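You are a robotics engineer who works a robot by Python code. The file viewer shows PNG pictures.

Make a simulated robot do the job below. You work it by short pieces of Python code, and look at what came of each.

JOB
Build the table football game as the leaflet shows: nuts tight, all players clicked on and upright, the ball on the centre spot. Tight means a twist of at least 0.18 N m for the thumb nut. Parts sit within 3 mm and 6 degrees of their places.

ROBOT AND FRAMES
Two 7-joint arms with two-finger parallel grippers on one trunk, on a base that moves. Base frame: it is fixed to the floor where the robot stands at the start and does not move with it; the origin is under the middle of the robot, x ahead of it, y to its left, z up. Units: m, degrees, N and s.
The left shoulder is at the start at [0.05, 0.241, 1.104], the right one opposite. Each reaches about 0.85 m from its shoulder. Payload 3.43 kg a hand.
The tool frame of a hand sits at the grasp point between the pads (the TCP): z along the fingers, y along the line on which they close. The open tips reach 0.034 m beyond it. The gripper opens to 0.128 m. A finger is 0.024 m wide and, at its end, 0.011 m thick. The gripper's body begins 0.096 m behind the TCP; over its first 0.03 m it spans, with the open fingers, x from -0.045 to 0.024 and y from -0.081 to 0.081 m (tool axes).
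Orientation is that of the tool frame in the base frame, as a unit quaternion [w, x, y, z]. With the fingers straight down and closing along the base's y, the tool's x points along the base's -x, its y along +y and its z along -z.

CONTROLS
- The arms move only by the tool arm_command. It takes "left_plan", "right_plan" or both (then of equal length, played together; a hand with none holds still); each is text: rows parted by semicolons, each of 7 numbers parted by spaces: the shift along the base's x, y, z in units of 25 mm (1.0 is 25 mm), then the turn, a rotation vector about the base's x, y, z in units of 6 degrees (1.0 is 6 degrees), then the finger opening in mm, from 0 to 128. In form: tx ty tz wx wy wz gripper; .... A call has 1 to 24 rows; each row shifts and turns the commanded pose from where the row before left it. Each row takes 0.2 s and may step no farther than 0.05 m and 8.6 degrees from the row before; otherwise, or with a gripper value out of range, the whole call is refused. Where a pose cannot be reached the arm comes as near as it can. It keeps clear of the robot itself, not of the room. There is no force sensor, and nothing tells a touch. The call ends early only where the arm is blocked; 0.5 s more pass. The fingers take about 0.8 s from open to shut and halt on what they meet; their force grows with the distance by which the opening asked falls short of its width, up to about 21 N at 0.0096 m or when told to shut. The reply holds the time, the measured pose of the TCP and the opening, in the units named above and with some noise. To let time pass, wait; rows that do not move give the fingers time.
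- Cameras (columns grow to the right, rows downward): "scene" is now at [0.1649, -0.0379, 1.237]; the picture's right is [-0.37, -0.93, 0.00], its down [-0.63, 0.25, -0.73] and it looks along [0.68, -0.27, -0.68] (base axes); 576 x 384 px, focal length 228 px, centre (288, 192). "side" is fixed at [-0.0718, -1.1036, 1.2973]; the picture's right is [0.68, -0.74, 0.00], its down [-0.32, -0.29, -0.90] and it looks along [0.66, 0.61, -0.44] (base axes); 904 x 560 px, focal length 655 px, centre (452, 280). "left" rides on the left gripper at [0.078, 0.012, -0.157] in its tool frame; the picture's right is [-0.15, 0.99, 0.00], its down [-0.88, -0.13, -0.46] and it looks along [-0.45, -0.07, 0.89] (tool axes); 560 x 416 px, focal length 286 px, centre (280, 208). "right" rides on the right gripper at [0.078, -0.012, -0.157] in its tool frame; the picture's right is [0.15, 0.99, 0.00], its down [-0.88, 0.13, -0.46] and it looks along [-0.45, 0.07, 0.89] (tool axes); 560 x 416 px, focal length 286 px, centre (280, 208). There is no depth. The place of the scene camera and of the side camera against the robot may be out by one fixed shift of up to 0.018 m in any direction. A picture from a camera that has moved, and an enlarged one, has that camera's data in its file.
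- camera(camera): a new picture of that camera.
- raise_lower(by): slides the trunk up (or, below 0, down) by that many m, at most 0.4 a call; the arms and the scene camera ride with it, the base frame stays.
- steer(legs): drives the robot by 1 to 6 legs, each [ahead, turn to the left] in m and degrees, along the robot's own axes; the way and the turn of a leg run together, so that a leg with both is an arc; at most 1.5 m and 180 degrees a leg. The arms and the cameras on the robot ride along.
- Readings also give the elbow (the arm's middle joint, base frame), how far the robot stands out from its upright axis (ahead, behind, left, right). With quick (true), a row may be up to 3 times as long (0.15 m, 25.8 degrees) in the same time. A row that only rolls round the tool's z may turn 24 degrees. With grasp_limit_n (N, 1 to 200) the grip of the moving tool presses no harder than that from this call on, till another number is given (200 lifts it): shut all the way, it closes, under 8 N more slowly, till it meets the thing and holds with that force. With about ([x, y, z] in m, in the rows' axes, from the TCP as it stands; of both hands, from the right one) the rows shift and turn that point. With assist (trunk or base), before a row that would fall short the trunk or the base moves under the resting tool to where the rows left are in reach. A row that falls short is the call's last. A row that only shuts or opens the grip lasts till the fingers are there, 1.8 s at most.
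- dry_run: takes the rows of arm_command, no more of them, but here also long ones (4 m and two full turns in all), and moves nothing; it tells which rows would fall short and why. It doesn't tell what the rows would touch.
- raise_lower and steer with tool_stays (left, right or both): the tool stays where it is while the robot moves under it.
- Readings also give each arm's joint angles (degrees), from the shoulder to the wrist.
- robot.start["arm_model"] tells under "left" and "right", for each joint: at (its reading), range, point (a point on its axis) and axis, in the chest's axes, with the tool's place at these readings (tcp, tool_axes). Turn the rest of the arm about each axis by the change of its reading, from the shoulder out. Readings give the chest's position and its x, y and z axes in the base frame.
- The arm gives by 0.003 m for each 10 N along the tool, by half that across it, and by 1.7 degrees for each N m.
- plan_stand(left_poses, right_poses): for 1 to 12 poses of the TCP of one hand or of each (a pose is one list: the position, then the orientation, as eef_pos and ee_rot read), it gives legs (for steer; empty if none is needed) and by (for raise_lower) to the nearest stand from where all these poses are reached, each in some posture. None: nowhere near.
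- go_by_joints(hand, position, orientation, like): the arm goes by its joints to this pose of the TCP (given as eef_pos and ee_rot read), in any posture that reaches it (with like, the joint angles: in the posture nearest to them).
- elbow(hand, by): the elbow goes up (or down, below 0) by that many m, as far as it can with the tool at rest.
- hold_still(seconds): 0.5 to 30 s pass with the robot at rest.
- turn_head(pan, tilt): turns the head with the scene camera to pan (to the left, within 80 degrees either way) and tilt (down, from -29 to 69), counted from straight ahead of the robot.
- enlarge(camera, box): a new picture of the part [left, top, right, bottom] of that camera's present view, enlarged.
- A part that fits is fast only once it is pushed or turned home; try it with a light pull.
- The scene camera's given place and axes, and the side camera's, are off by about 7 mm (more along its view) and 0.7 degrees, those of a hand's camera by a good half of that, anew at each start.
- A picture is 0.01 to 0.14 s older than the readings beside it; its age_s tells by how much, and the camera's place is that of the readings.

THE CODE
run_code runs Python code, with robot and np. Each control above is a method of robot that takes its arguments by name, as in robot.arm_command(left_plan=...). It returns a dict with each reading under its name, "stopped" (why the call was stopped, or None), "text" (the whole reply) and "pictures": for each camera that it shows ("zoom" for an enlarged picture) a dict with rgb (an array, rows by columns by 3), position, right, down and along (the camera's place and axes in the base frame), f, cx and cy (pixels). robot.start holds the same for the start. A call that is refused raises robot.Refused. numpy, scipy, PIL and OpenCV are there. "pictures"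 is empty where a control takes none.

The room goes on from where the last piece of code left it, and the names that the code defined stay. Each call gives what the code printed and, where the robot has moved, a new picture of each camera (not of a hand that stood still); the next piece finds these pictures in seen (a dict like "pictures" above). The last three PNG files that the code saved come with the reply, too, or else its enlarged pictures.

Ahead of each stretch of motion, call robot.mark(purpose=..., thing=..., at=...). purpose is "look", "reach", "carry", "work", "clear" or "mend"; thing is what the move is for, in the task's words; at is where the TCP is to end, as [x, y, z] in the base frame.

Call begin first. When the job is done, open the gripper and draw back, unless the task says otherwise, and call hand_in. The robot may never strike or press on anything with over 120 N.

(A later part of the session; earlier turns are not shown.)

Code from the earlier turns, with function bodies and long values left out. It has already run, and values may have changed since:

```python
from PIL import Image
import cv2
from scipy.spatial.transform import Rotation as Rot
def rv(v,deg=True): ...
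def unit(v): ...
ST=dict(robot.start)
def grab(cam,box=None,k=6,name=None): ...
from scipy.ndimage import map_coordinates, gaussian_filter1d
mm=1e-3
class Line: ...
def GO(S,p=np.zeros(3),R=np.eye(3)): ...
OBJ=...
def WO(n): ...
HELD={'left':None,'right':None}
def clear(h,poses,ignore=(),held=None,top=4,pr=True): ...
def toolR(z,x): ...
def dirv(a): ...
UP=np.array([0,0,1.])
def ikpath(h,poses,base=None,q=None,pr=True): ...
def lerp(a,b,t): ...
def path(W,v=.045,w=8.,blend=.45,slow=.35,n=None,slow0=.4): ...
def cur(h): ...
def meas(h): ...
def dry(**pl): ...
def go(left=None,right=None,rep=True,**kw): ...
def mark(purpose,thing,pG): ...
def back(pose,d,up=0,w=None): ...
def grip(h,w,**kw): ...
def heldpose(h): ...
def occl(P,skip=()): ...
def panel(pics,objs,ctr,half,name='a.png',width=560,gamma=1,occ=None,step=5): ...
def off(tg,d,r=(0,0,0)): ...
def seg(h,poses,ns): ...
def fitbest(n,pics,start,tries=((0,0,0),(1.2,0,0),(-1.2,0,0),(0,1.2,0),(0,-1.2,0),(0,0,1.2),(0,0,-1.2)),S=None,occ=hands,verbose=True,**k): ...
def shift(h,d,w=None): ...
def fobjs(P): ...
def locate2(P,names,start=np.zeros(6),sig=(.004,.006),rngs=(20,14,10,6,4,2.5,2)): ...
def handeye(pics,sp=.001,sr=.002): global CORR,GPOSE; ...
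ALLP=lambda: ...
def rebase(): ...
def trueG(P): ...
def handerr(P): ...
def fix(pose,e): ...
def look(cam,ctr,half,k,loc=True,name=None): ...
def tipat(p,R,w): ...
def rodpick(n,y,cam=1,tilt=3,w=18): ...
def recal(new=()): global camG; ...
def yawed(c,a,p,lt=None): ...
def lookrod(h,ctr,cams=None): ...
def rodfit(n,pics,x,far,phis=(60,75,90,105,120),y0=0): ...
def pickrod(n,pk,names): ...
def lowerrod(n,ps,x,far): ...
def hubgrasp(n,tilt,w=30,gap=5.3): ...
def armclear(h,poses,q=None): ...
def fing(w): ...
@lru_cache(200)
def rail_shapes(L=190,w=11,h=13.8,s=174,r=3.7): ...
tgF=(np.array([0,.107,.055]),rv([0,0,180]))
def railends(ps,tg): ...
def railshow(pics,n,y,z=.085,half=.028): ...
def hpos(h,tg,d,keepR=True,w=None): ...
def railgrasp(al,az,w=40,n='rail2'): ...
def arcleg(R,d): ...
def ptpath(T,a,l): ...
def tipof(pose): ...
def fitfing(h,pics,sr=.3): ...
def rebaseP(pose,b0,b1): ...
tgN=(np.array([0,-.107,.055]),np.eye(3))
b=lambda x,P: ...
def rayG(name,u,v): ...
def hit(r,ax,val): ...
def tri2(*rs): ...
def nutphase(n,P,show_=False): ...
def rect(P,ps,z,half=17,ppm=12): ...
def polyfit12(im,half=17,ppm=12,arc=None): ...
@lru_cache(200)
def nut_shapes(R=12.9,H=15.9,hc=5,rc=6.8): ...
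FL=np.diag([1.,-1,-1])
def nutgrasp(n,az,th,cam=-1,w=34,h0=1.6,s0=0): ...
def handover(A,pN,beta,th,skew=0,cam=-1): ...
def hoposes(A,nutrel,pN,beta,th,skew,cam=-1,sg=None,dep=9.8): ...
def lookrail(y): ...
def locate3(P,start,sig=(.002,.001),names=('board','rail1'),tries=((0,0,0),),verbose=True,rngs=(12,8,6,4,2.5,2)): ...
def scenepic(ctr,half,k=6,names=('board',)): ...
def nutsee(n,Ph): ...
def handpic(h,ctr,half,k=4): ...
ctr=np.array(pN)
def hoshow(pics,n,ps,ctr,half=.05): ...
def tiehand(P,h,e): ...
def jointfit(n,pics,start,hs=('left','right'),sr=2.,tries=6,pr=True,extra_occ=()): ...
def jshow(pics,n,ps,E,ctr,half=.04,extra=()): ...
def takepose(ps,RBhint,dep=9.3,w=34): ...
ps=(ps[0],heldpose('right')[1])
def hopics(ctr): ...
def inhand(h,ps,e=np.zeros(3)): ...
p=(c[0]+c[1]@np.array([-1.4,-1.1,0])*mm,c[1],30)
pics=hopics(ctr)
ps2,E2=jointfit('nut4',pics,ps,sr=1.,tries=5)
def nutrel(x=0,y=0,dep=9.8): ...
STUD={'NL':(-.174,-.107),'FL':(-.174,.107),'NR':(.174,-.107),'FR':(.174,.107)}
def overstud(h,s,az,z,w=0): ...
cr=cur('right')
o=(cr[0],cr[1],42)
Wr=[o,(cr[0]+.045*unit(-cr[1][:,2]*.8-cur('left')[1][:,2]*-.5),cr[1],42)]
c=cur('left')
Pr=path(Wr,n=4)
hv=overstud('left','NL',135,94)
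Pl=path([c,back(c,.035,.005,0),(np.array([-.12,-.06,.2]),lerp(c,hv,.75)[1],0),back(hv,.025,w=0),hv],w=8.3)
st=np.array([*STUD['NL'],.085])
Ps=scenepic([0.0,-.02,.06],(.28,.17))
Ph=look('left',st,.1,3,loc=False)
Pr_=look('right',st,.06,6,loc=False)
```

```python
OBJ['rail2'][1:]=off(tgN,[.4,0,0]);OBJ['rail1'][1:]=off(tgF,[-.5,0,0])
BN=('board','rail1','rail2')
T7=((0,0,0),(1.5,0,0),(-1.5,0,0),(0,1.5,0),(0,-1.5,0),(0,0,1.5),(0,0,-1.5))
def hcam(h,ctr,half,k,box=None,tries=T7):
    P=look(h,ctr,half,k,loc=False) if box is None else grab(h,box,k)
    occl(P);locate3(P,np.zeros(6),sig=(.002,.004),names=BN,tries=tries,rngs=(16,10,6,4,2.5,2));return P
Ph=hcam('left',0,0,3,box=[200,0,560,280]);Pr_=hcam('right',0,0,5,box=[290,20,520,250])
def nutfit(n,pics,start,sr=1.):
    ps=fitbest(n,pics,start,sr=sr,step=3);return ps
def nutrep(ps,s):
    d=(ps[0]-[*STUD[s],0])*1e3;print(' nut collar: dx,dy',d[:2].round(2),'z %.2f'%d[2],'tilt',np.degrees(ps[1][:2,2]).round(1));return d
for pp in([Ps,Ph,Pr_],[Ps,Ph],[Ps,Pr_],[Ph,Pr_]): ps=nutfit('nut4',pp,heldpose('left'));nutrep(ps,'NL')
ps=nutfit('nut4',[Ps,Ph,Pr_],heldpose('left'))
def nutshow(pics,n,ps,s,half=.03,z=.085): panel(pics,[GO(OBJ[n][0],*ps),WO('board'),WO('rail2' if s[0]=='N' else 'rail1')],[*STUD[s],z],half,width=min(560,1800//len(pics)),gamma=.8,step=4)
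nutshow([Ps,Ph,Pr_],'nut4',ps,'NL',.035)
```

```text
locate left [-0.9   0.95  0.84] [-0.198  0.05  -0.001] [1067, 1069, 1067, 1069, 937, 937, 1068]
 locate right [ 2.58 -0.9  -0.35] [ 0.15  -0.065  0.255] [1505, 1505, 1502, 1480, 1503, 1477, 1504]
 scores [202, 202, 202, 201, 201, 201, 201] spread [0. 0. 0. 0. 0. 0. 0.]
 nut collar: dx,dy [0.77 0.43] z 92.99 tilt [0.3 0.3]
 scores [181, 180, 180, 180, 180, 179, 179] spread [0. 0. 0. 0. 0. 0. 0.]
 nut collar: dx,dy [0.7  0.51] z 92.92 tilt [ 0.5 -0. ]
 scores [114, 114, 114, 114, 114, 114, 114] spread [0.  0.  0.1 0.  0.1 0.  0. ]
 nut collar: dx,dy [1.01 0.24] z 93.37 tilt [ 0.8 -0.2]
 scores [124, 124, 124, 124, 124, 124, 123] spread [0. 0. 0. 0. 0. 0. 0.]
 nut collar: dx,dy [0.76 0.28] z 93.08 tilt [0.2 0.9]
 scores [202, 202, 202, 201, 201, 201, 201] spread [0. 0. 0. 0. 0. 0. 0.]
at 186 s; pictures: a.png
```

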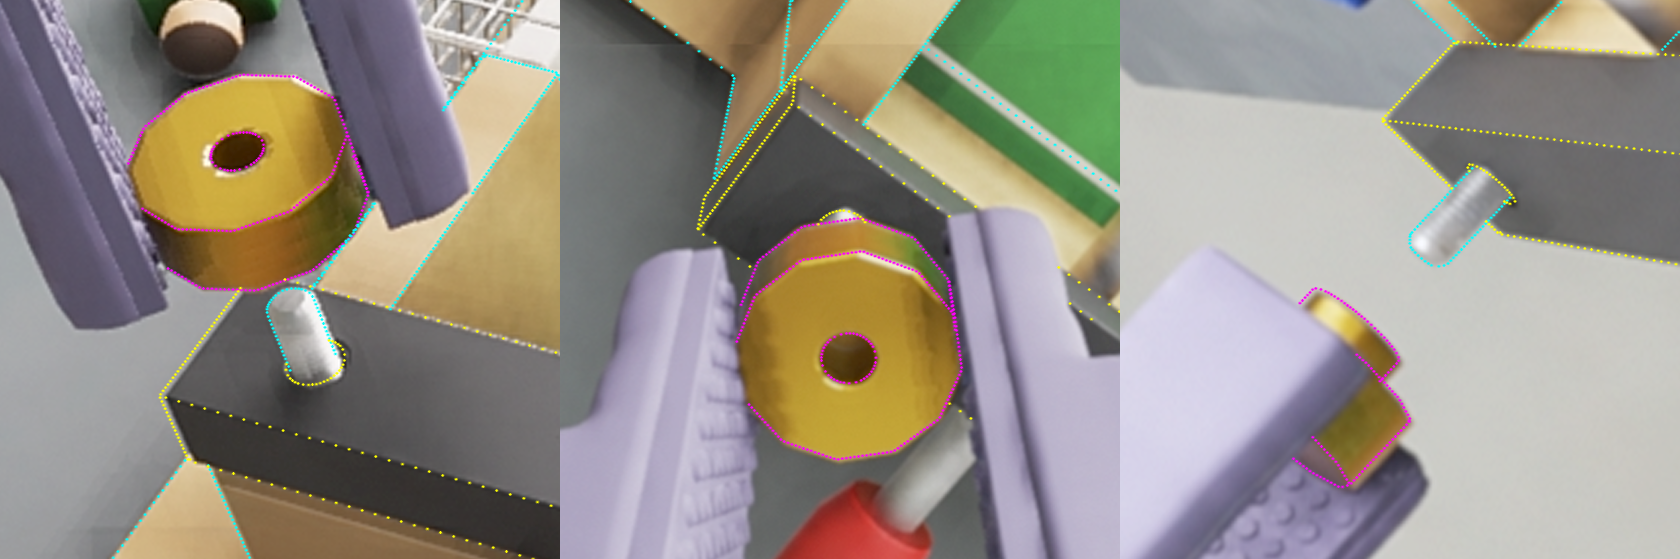

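```python
def nutlook(n,s,start,h='left',other=True,tries=((0,0,0),(0,0,1.5),(0,0,-1.5),(1,0,0),(0,1,0)),show_=True):
    pics=[scenepic([0.0,0,.06],(.28,.19),names=BN),hcam(h,0,0,3,box=[0,0,560,280],tries=T7[:3])]
    if other is True: pics.append(hcam('right',0,0,5,box=[290,20,520,250],tries=T7[:2]))
    elif other=='side': pics.append(look('side',[*STUD[s],.085],.04,6))
    ps=fitbest(n,pics,start,sr=1.,step=3,tries=tries);d=nutrep(ps,s);OBJ[n][1:]=ps
    if show_: nutshow(pics,n,ps,s,.03,.08)
    return ps,d,pics
dv=[-.77,-.43,-10.8];p=shift('left',dv);go(left=seg('left',[p,p],[3,1]))
ps,d,pics=nutlook('nut4','NL',off(ps,dv))
```

```text
left t=187.3 G [-172.  -106.7  122.6] err [ 2.5  0.9 -0.7] [ 0.25  0.26 -0.16] grip 24.7 q [103.2, 63.0, -95.0, 119.5, -81.7, 93.0, 101.2] z 1.102
 locate scene [-6.39 -0.04  0.19] [ 0.032 -0.015  0.009] [2538, 2537, 2536]
 locate left [-0.7  -0.53  0.69] [-0.087  0.078  0.071] [1021, 1020, 1022]
 locate right [ 2.59 -1.06 -0.41] [ 0.154 -0.071  0.254] [1501, 1480]
 scores [183, 183, 183, 183, 182] spread [0. 0. 0. 0. 0.]
 nut collar: dx,dy [0.36 0.12] z 82.99 tilt [0.2 0.9]
at 187 s; pictures: scene, left, side, a.png
```

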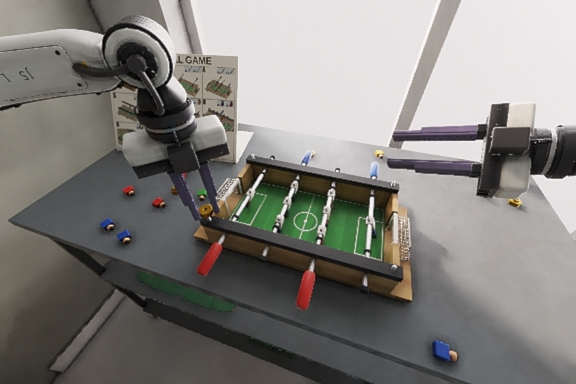

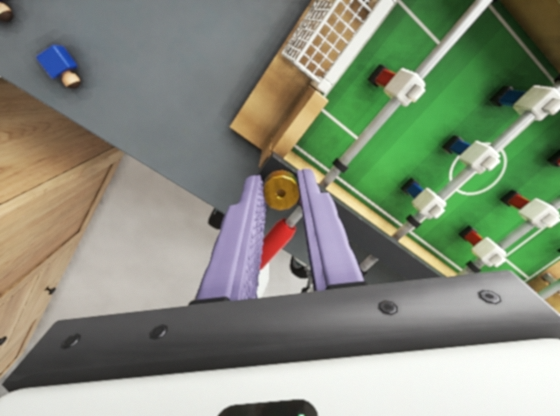

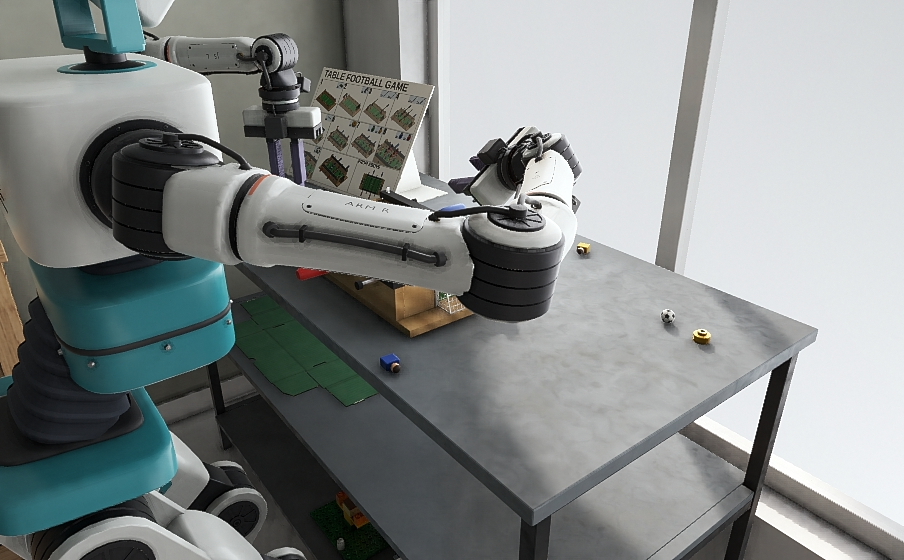

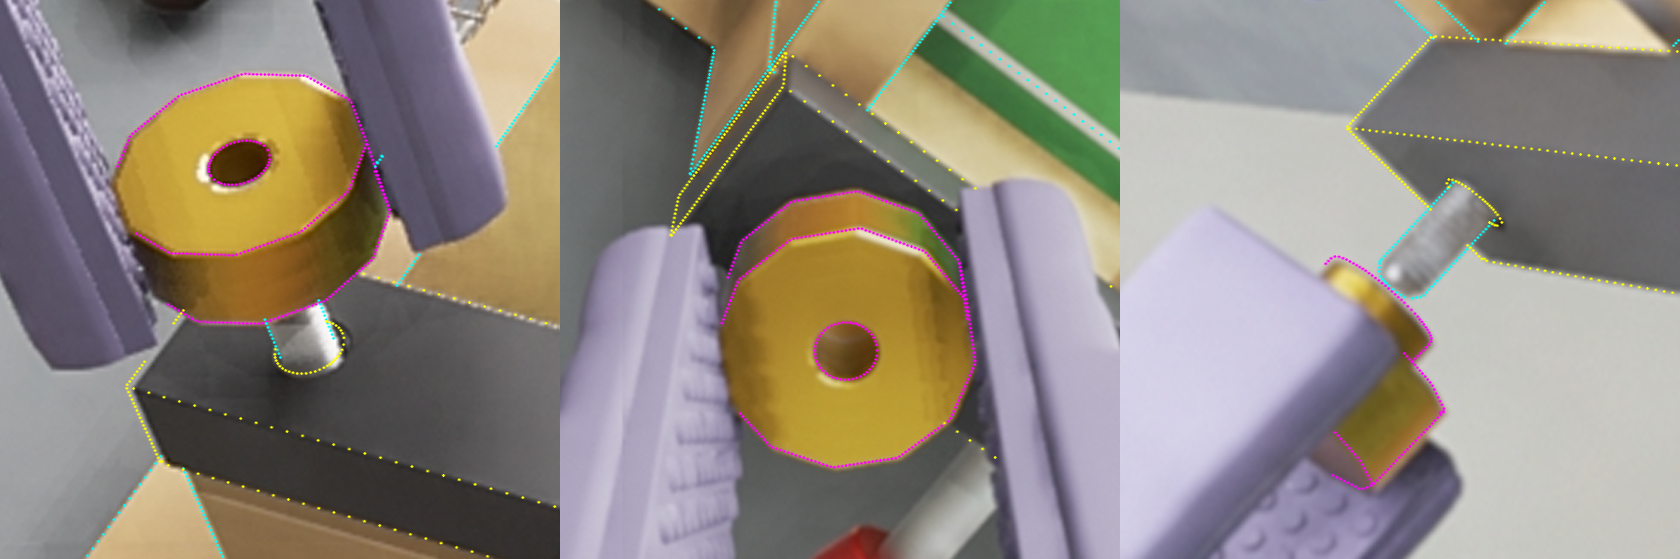

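```python
dv=[-.3,-.1,-5.2];p=shift('left',dv);go(left=seg('left',[p,p],[3,1]))
ps,d,pics=nutlook('nut4','NL',off(ps,[-.3,-.1,-4]),tries=((0,0,0),(0,0,1.5),(0,0,-1.5),(0,0,3)))
```

```text
left t=188.2 G [-172.5 -108.3  117.2] err [ 2.3 -0.6 -0.9] [ 0.41  0.21 -0.05] grip 24.7 q [102.6, 63.4, -95.3, 120.1, -82.6, 92.3, 101.3] z 1.102
 locate scene [-6.37 -0.05  0.2 ] [ 0.03  -0.011  0.011] [2532, 2535, 2535]
 locate left [-1.6   0.19 -0.34] [-0.166  0.151  0.036] [968, 944, 968]
 locate right [ 2.59 -0.93 -0.35] [ 0.148 -0.069  0.255] [1500, 1479]
 scores [187, 186, 186, 155] spread [0.  0.  0.  2.8]
 nut collar: dx,dy [-0.06 -0.62] z 77.83 tilt [0.3 1.4]
at 188 s; pictures: scene, left, side, a.png
```

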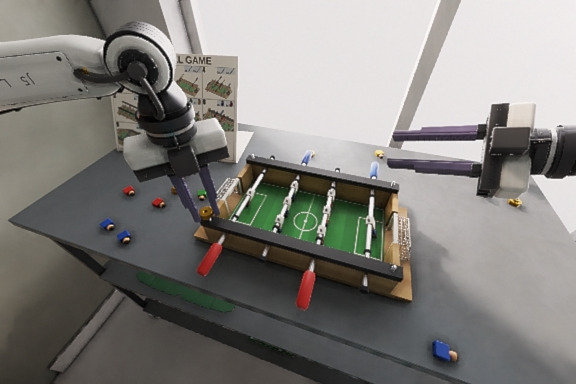

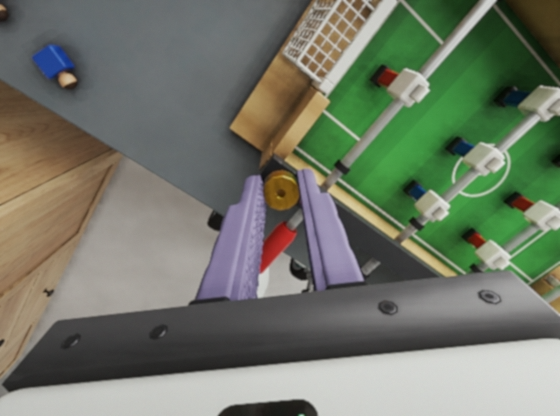

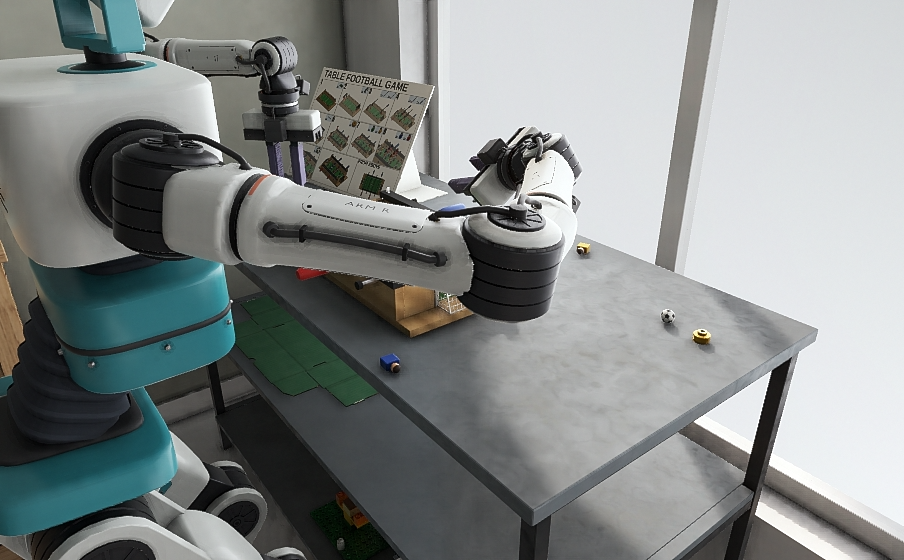

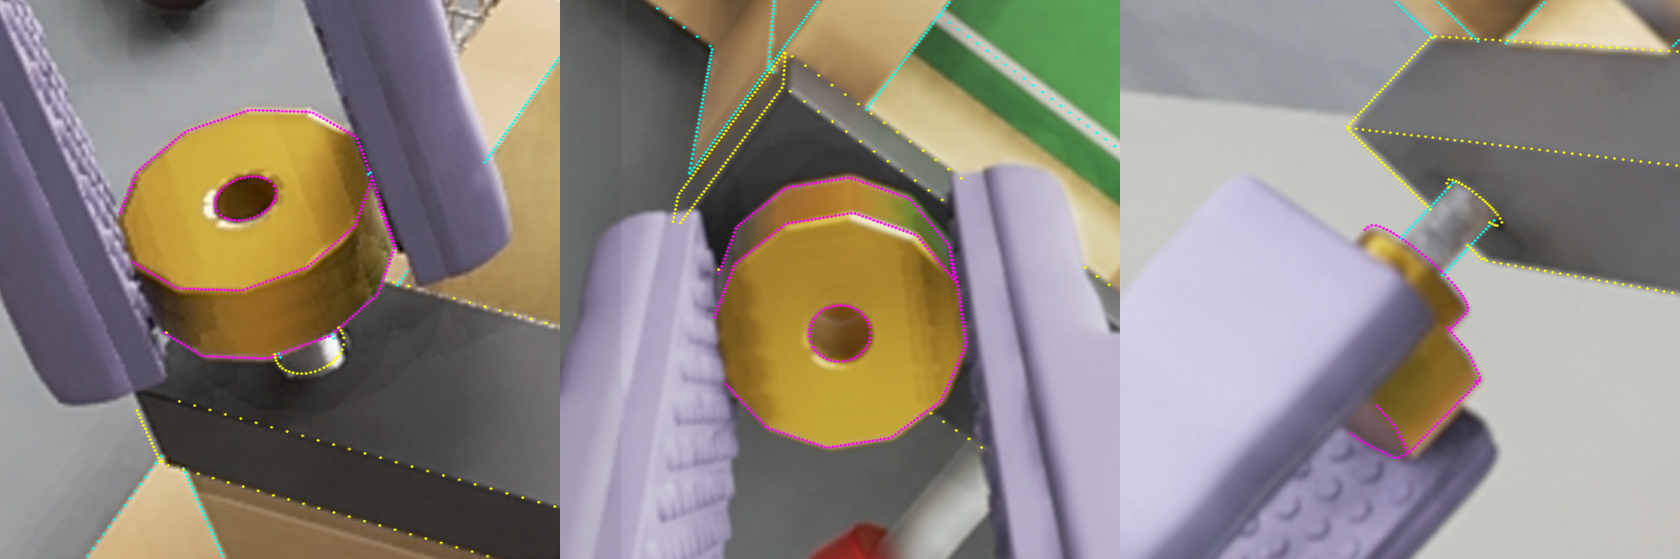

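```python
dv=[0,.4,-4];p=shift('left',dv);go(left=seg('left',[p,p],[2,1]))
ps,d,pics=nutlook('nut4','NL',off(ps,[0,.3,-2.5]),tries=((0,0,0),(0,0,1.5),(0,0,-1.5),(0,0,2.5)))
```

```text
left t=189.1 G [-175.7 -108.2  114.7] err [-0.9 -0.9  0.6] [ 0.36  0.06 -0.05] grip 24.7 q [102.2, 63.3, -95.5, 119.9, -82.9, 91.9, 101.2] z 1.102
 locate scene [-6.38 -0.03  0.2 ] [ 0.03  -0.015  0.007] [2535, 2533, 2534]
 locate left [-0.27 -0.48 -0.02] [-0.094  0.07   0.023] [962, 959, 961]
 locate right [ 2.57 -0.9  -0.37] [ 0.146 -0.065  0.247] [1487, 1466]
 scores [182, 181, 181, 180] spread [0.  0.  0.  0.1]
 nut collar: dx,dy [-0.33 -0.58] z 73.40 tilt [1.1 2. ]
at 189 s; pictures: scene, left, side, a.png
```

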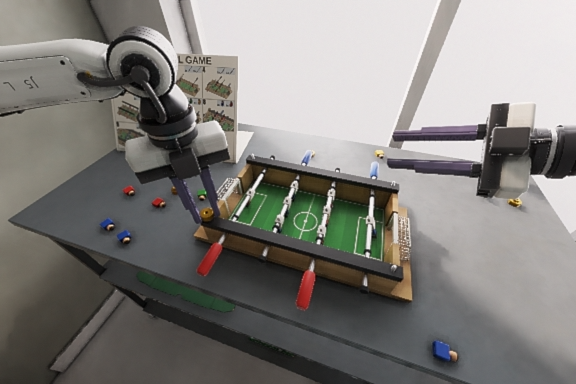

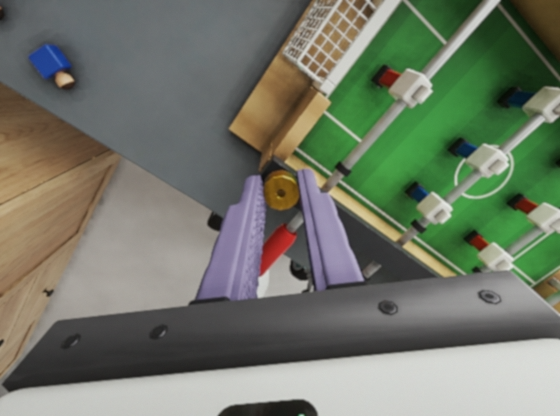

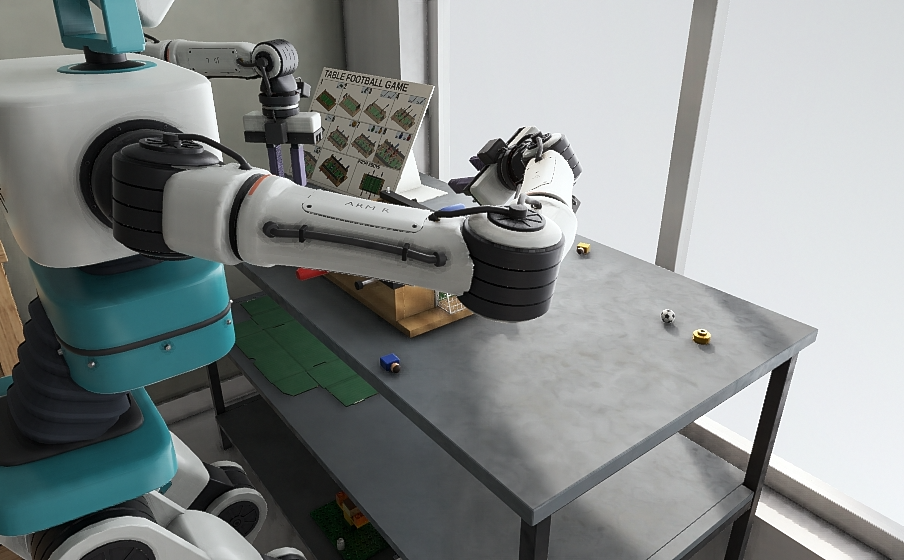

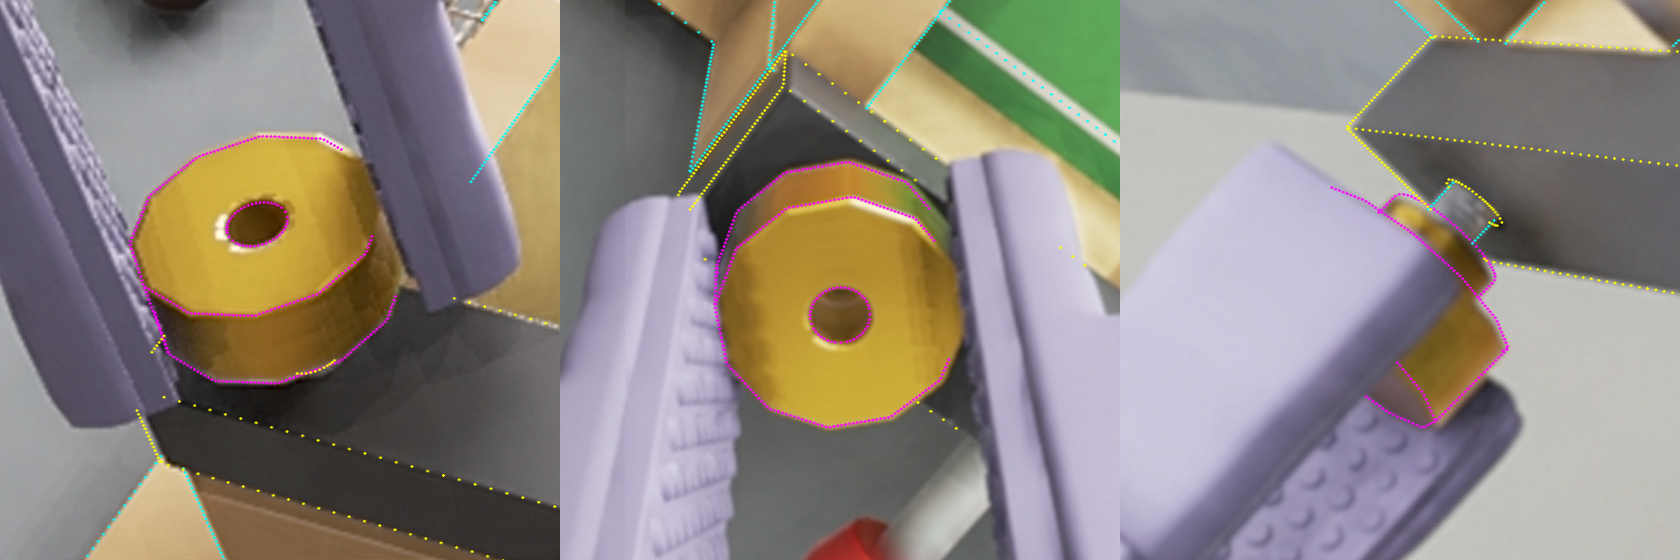

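```python
dv=[.1,.3,-3];p=shift('left',dv);go(left=seg('left',[p,p],[2,1]))
ps,d,pics=nutlook('nut4','NL',(ps[0]+[0,0,-.0015],rv([0,0,0])@heldpose('left')[1]),tries=((0,0,0),(0,0,1.5),(0,0,-1.5)))
```

```text
left t=189.8 G [-174.1 -105.5  112.9] err [0.7 1.6 1.8] [ 0.36  0.06 -0.05] grip 24.7 q [102.0, 63.3, -95.5, 119.9, -83.1, 91.8, 101.2] z 1.102
 locate scene [-6.22  0.22  0.16] [ 0.039 -0.015 -0.032] [2509, 2509, 2508]
 locate left [-1.05 -0.01  0.8 ] [-0.092  0.152  0.014] [954, 855, 950]
 locate right [ 2.44 -0.97 -0.25] [ 0.137 -0.083  0.211] [1462, 1462]
 scores [184, 183, 183] spread [0. 0. 0.]
 nut collar: dx,dy [-0.16  0.05] z 72.32 tilt [-0.   1.2]
at 190 s; pictures: scene, side, a.png
```

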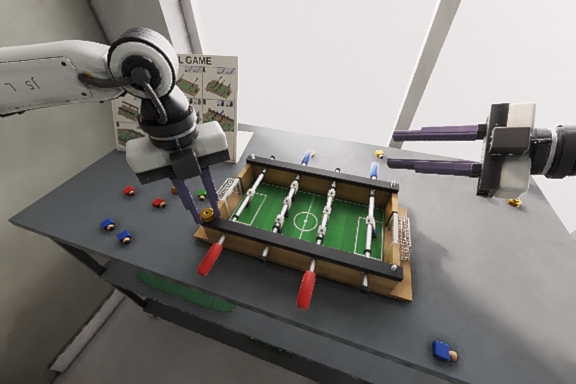

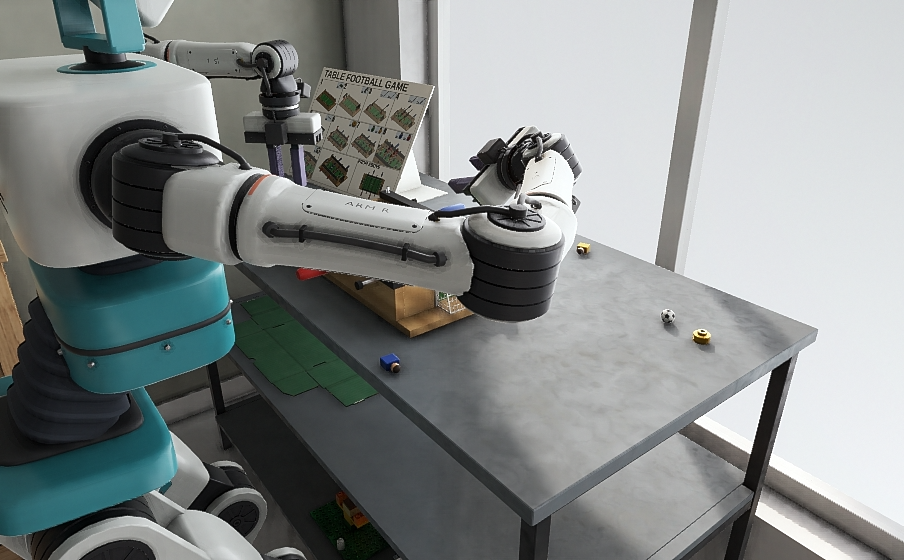

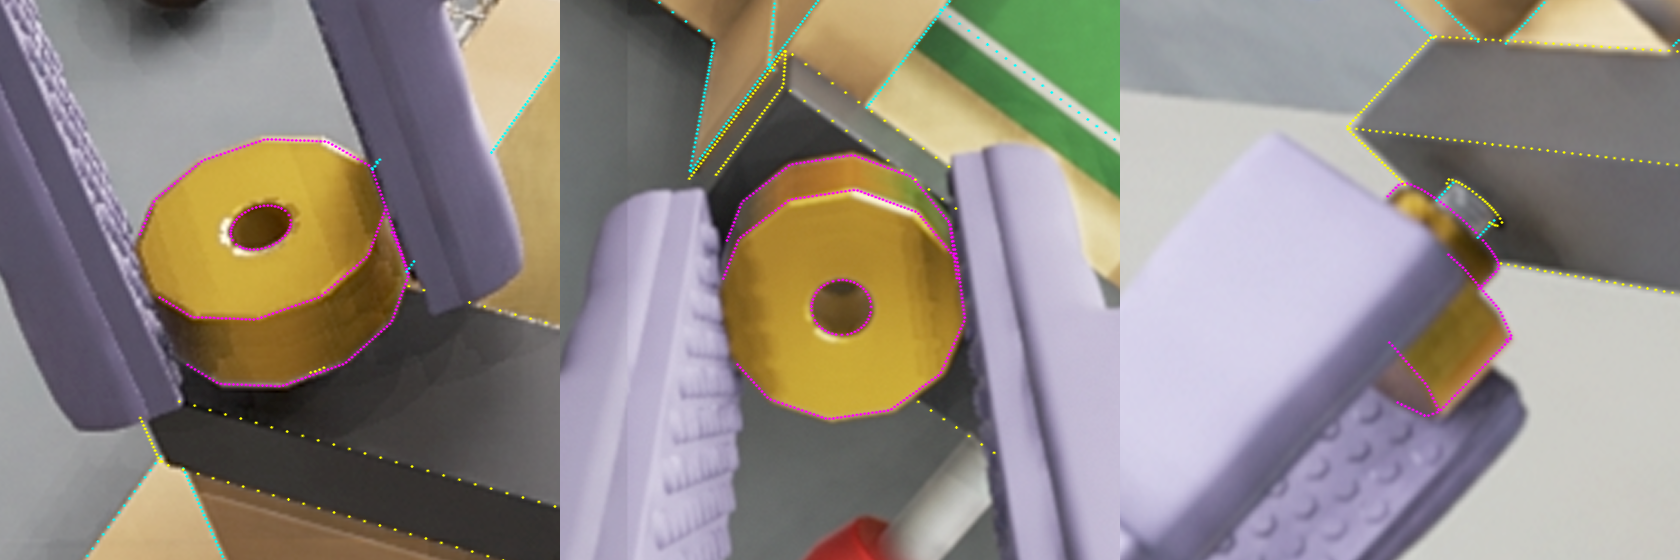

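```python
def roll(h,deg,w=None,step=23.5,ease=True):
    """clockwise (seen from above) roll rows about the tool's z"""
    c=cur(h);n=int(np.ceil(abs(deg)/step));ws=np.ones(n)
    if ease and n>3:
        n+=1;ws=np.ones(n);ws[0]=ws[-1]=.5
    a=np.cumsum(ws)/ws.sum()*deg;return [(c[0],c[1]@rv([0,0,t]),c[2] if w is None else w) for t in a]
mark('work','thumb nut',cur('left')[0]);P=roll('left',255);dry(left=P);go(left=P)
print(ST['text'][-420:])
ps,d,pics=nutlook('nut4','NL',(ps[0]+[0,0,-.0008],heldpose('left')[1]),tries=((0,0,0),(0,0,1),(0,0,-1.5)))
```

```text
dry: every row is in reach
 left t=192.8 G [-174.  -106.5  111.7] err [0.8 0.6 0.6] [-0.11  0.02 -0.31] grip 24.7 q [96.7, 63.3, -89.3, 119.5, -84.0, 94.4, -154.0] z 1.100
, 92.9, -38.2, 39.7, 78.6]
right_elbow: [0.332, -0.8115, 1.0644]
left joints allow a turn about the tool's z of: [20.0, -320.0]
trunk travel left (down, up): [-0.275, 0.127]
robot x, y, heading: [0.1626, -0.2986, -10.3]
stands out: [0.593, 0.28, 0.57, 0.536]
chest position: [0.1631, -0.3009, 1.1004]
chest axes: [[0.9843, -0.1764, 0.0002], [0.1764, 0.9843, 0.0002], [-0.0002, -0.0001, 1.0]]
head pan, tilt: [18.0, 44.9]
 locate scene [-6.14  0.28  0.17] [ 0.034 -0.009 -0.032] [2532, 2530, 2532]
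 locate left [-0.3  -1.39  0.42] [-0.104 -0.033  0.021] [814, 816, 816]
 locate right [ 2.5  -0.95 -0.3 ] [ 0.136 -0.076  0.205] [1456, 1456]
 scores [174, 173, 172] spread [0. 0. 0.]
 nut collar: dx,dy [-0.01  0.02] z 72.06 tilt [-0.3 -0.3]
at 193 s; pictures: scene, left, side, a.png
```

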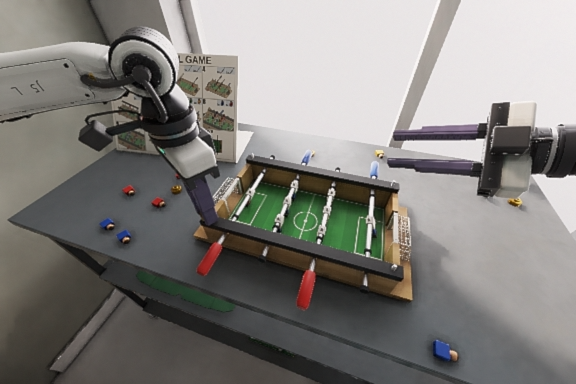

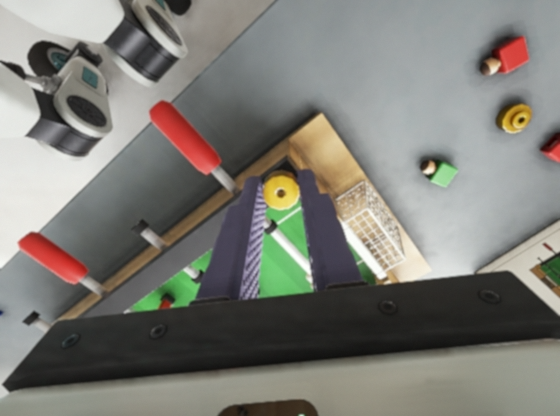

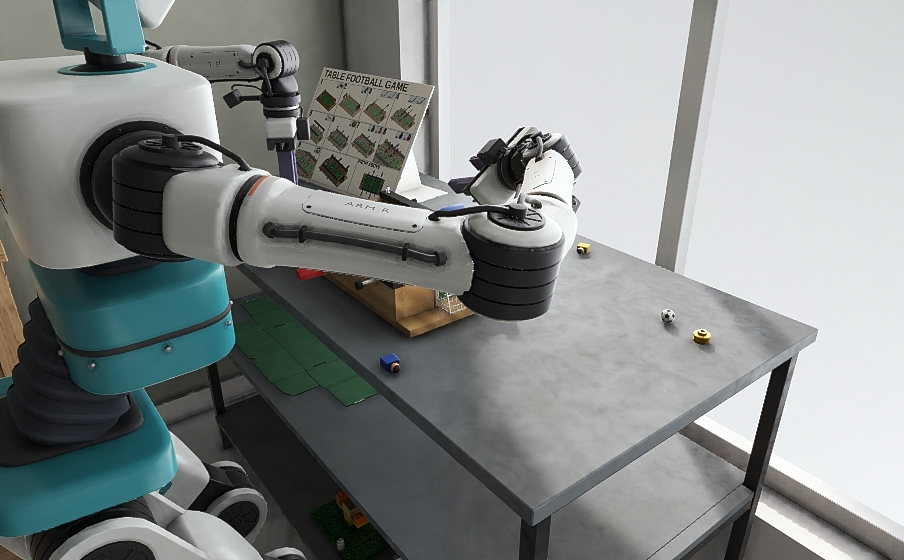

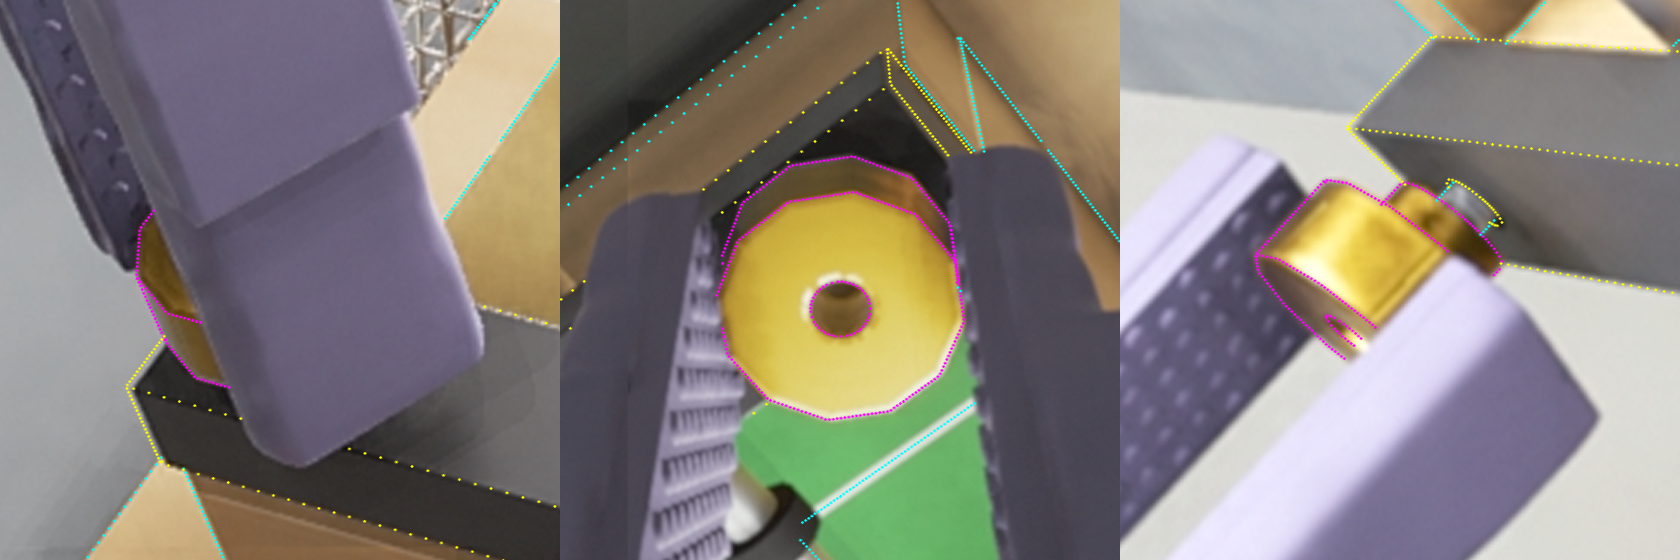

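```python
def stroke(h,backdeg,fwd,dz0=0,push=.8,lim=10,wo=35,dxy=(0,0)):
    c=cur(h);o=(c[0],c[1],wo);go(**{h:[o]},rep=False,grasp_limit_n=lim)
    P=roll(h,-backdeg);e=P[-1];p1=(e[0]+np.array([*dxy,dz0])*mm,e[1],wo)
    go(**{h:P+([p1] if dz0 or any(dxy) else [])+[(p1[0],p1[1],0)]},rep=False);w=ST[h+'_grip_width']*1e3
    c=cur(h)
    if push: CM=[(c[0]-[0,0,push*mm],c[1],0)]
    else: CM=[]
    R=[(p[0]-[0,0,push*mm],p[1],0) for p in roll(h,fwd)];go(**{h:CM+R});print(' regrip width %.1f'%w)
stroke('left',300,310,dz0=1.0,push=1.2)
ps,d,pics=nutlook('nut4','NL',(ps[0]+[0,0,-.0008],rv([0,0,-310])@ps[1]),tries=((0,0,0),(0,0,1),(0,0,-1.5)))
```

```text
left t=201.9 G [-173.6 -107.2  111. ] err [ 1.2 -0.2  0.1] [-0.05  0.25  0.13] grip 24.8 q [95.8, 63.3, -88.7, 119.6, -84.6, 94.4, -163.6] z 1.103
 regrip width 24.8
 locate scene [-6.23  0.27  0.16] [ 0.03  -0.017 -0.04 ] [2540, 2540, 2540]
 locate left [-0.73 -2.65  0.86] [-0.109  0.016  0.892] [810, 810, 808]
 locate right [ 2.54 -0.94 -0.4 ] [ 0.146 -0.063  0.19 ] [1479, 1458]
 scores [159, 159, 159] spread [0. 0. 0.]
 nut collar: dx,dy [-0.17  0.1 ] z 71.24 tilt [-0.2 -0.4]
at 202 s; pictures: scene, left, side, a.png
```

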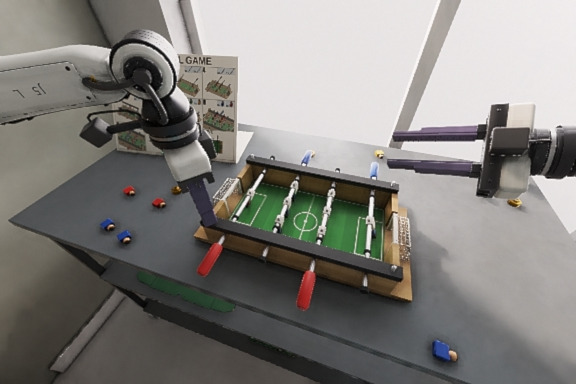

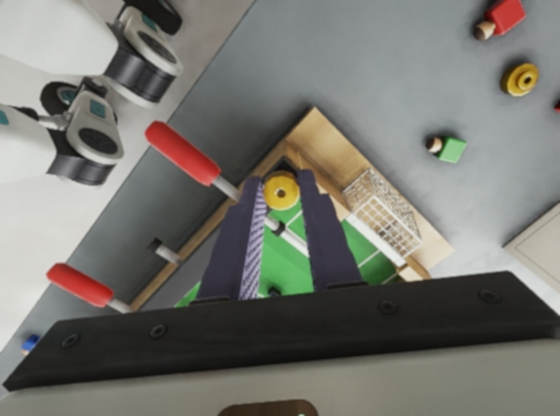

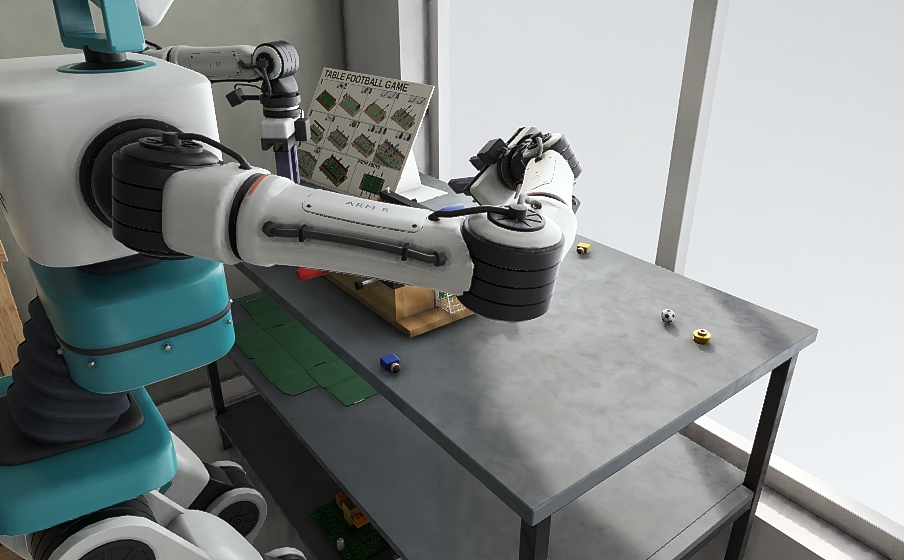

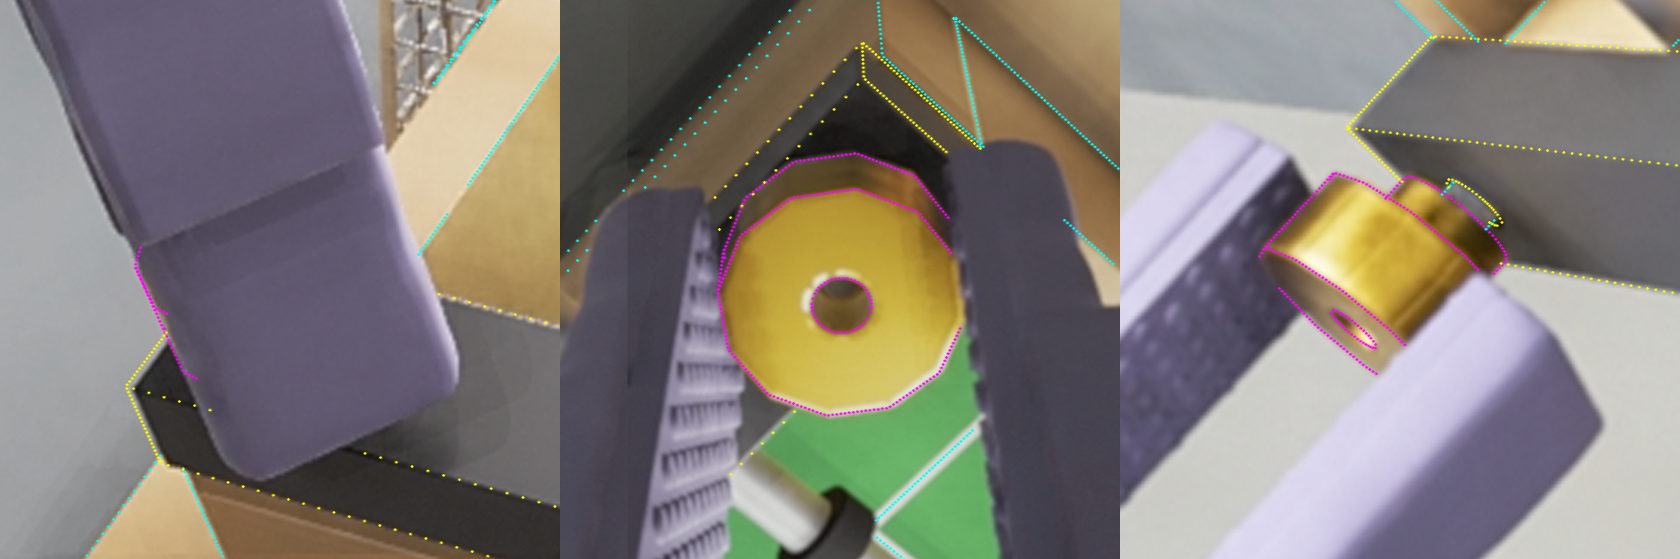

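```python
stroke('left',330,330,dz0=0,push=.8,lim=9);stroke('left',330,330,dz0=0,push=.8,lim=9)
ps,d,pics=nutlook('nut4','NL',(ps[0]+[0,0,-.0018],ps[1]),tries=((0,0,0),(0,0,1),(0,0,-1)))
```

```text
left t=211.2 G [-173.7 -107.3  109.3] err [ 1.  -0.3 -0.8] [ 0.08 -0.14 -0.13] grip 24.7 q [90.9, 63.6, -85.8, 119.9, -87.1, 94.1, -163.9] z 1.115
 regrip width 24.7
 left t=220.4 G [-173.2 -107.   109.2] err [ 1.6  0.  -0.1] [0.03 0.11 0.13] grip 25.1 q [80.0, 62.9, -74.9, 120.2, -90.9, 97.5, -163.4] z 1.125
 regrip width 25.1
 locate scene [-6.23  0.25  0.11] [ 0.036 -0.018 -0.042] [2501, 2500, 2501]
 locate left [-0.66 -1.56  0.45] [-0.151 -0.095  0.583] [816, 816, 817]
 locate right [ 2.48 -0.92 -0.46] [ 0.144 -0.062  0.196] [1471, 1452]
 scores [161, 161, 161] spread [0. 0. 0.]
 nut collar: dx,dy [-0.12  0.16] z 69.40 tilt [-0.2 -0.6]
at 220 s; pictures: scene, side, a.png
```

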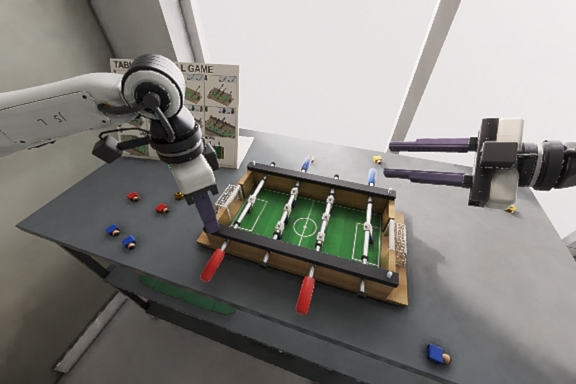

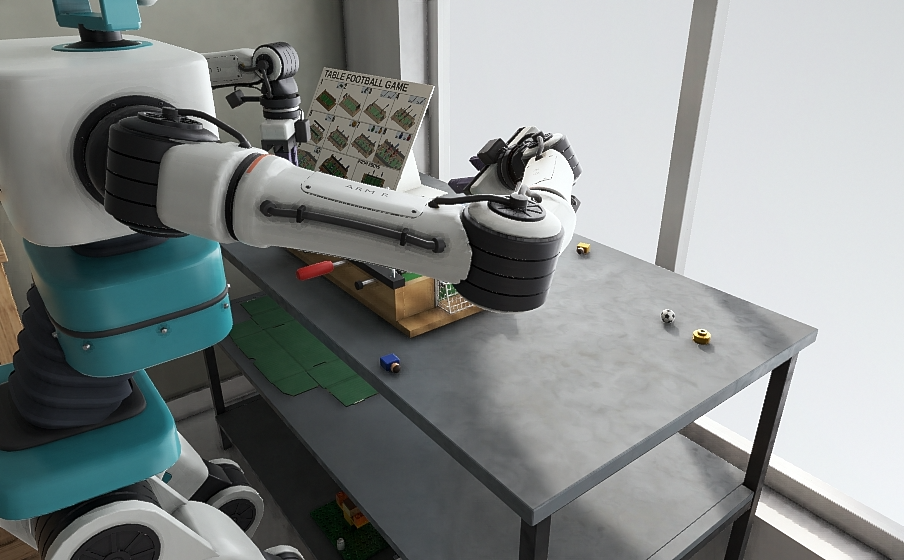

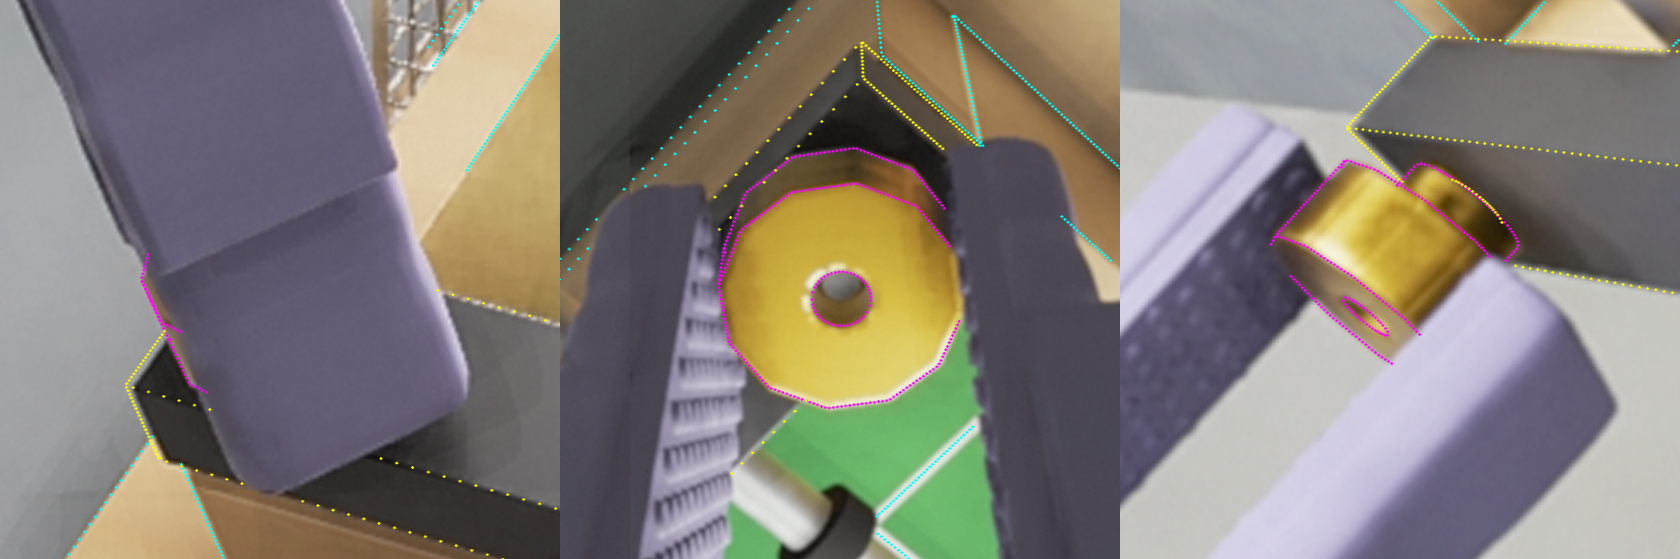

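```python
def nutphase_hand(h,n,s,z=69.,P=None):
    """turn of the nut's flats against the fingers, and true hand yaw lag"""
    P=P or hcam(h,0,0,3,box=[0,0,560,280],tries=T7[:2]);t=trueG(P);c=cur(h)
    lag=Rot.from_matrix(t[1]@c[1].T).as_rotvec(degrees=True)[2]
    im=rect(P,(np.array([*STUD[s],0]),np.eye(3)),z+15.9);res=[]
    S=[Line(np.array([[12.9*np.cos(a),12.9*np.sin(a),15.9] for a in np.arange(13)*np.pi/6]))]
    g=cv2.GaussianBlur(im.astype(np.float32),(0,0),1.5);G=np.sqrt((cv2.Sobel(g,cv2.CV_32F,1,0)**2+cv2.Sobel(g,cv2.CV_32F,0,1)**2).sum(-1));G=np.minimum(G,np.percentile(G,92))
    A=np.radians(np.arange(0,360,1.5));best=(0,)
    for ph in np.arange(0,30,1.):
        rr=np.cos(np.pi/12)/np.cos((A-np.radians(ph))%(np.pi/6)-np.pi/12)
        for R_ in(12.7,12.9,13.1):
            for dx in np.arange(-.5,.51,.125):
                for dy in np.arange(-.5,.51,.125):
                    v=map_coordinates(G,[203.5-12*(dy+R_*rr*np.sin(A)),203.5+12*(dx+R_*rr*np.cos(A))],order=1).mean()
                    if v>best[0]: best=(v,ph,R_,dx,dy)
    az=np.degrees(np.arctan2(t[1][1,0],t[1][0,0]));relp=(best[1]-az)%30-15
    print(' hand az %.1f lag %.2f | nut vertex %.0f, flats ahead of fingers (ccw) %.1f'%(az,lag,best[1],relp),'grip %.1f'%(ST[h+'_grip_width']*1e3),'read yaw err %.2f'%Rot.from_matrix(meas(h)[1]@c[1].T).as_rotvec(degrees=True)[2],np.round(best[2:],2));return im,relp
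im0,_=nutphase_hand('left','nut4','NL',69.4)
stroke('left',300,110,dz0=0,push=0,lim=200);im1,_=nutphase_hand('left','nut4','NL',69.1)
Image.fromarray(np.hstack([im0,im1])).save('a.png')
```

```text
locate left [-0.61 -1.54  0.48] [-0.153 -0.085  0.579] [816, 815]
 hand az -129.3 lag 0.75 | nut vertex 6, flats ahead of fingers (ccw) 0.3 grip 25.1 read yaw err 0.13 [12.9  -0.12  0.  ]
 left t=226.7 G [-173.4 -107.1  109.3] err [ 1.4 -0.  -0. ] [-0.06 -0.34  0.05] grip 24.9 q [78.2, 62.9, -73.4, 120.0, -91.4, 97.7, 26.2] z 1.127
 regrip width 24.9
 locate left [-0.44  0.61  0.57] [-0.178  0.151  0.101] [840, 844]
 hand az 60.3 lag 0.29 | nut vertex 16, flats ahead of fingers (ccw) 0.7 grip 24.9 read yaw err 0.05 [12.9  0.   0.5]
at 227 s; pictures: scene, left, side, a.png
```

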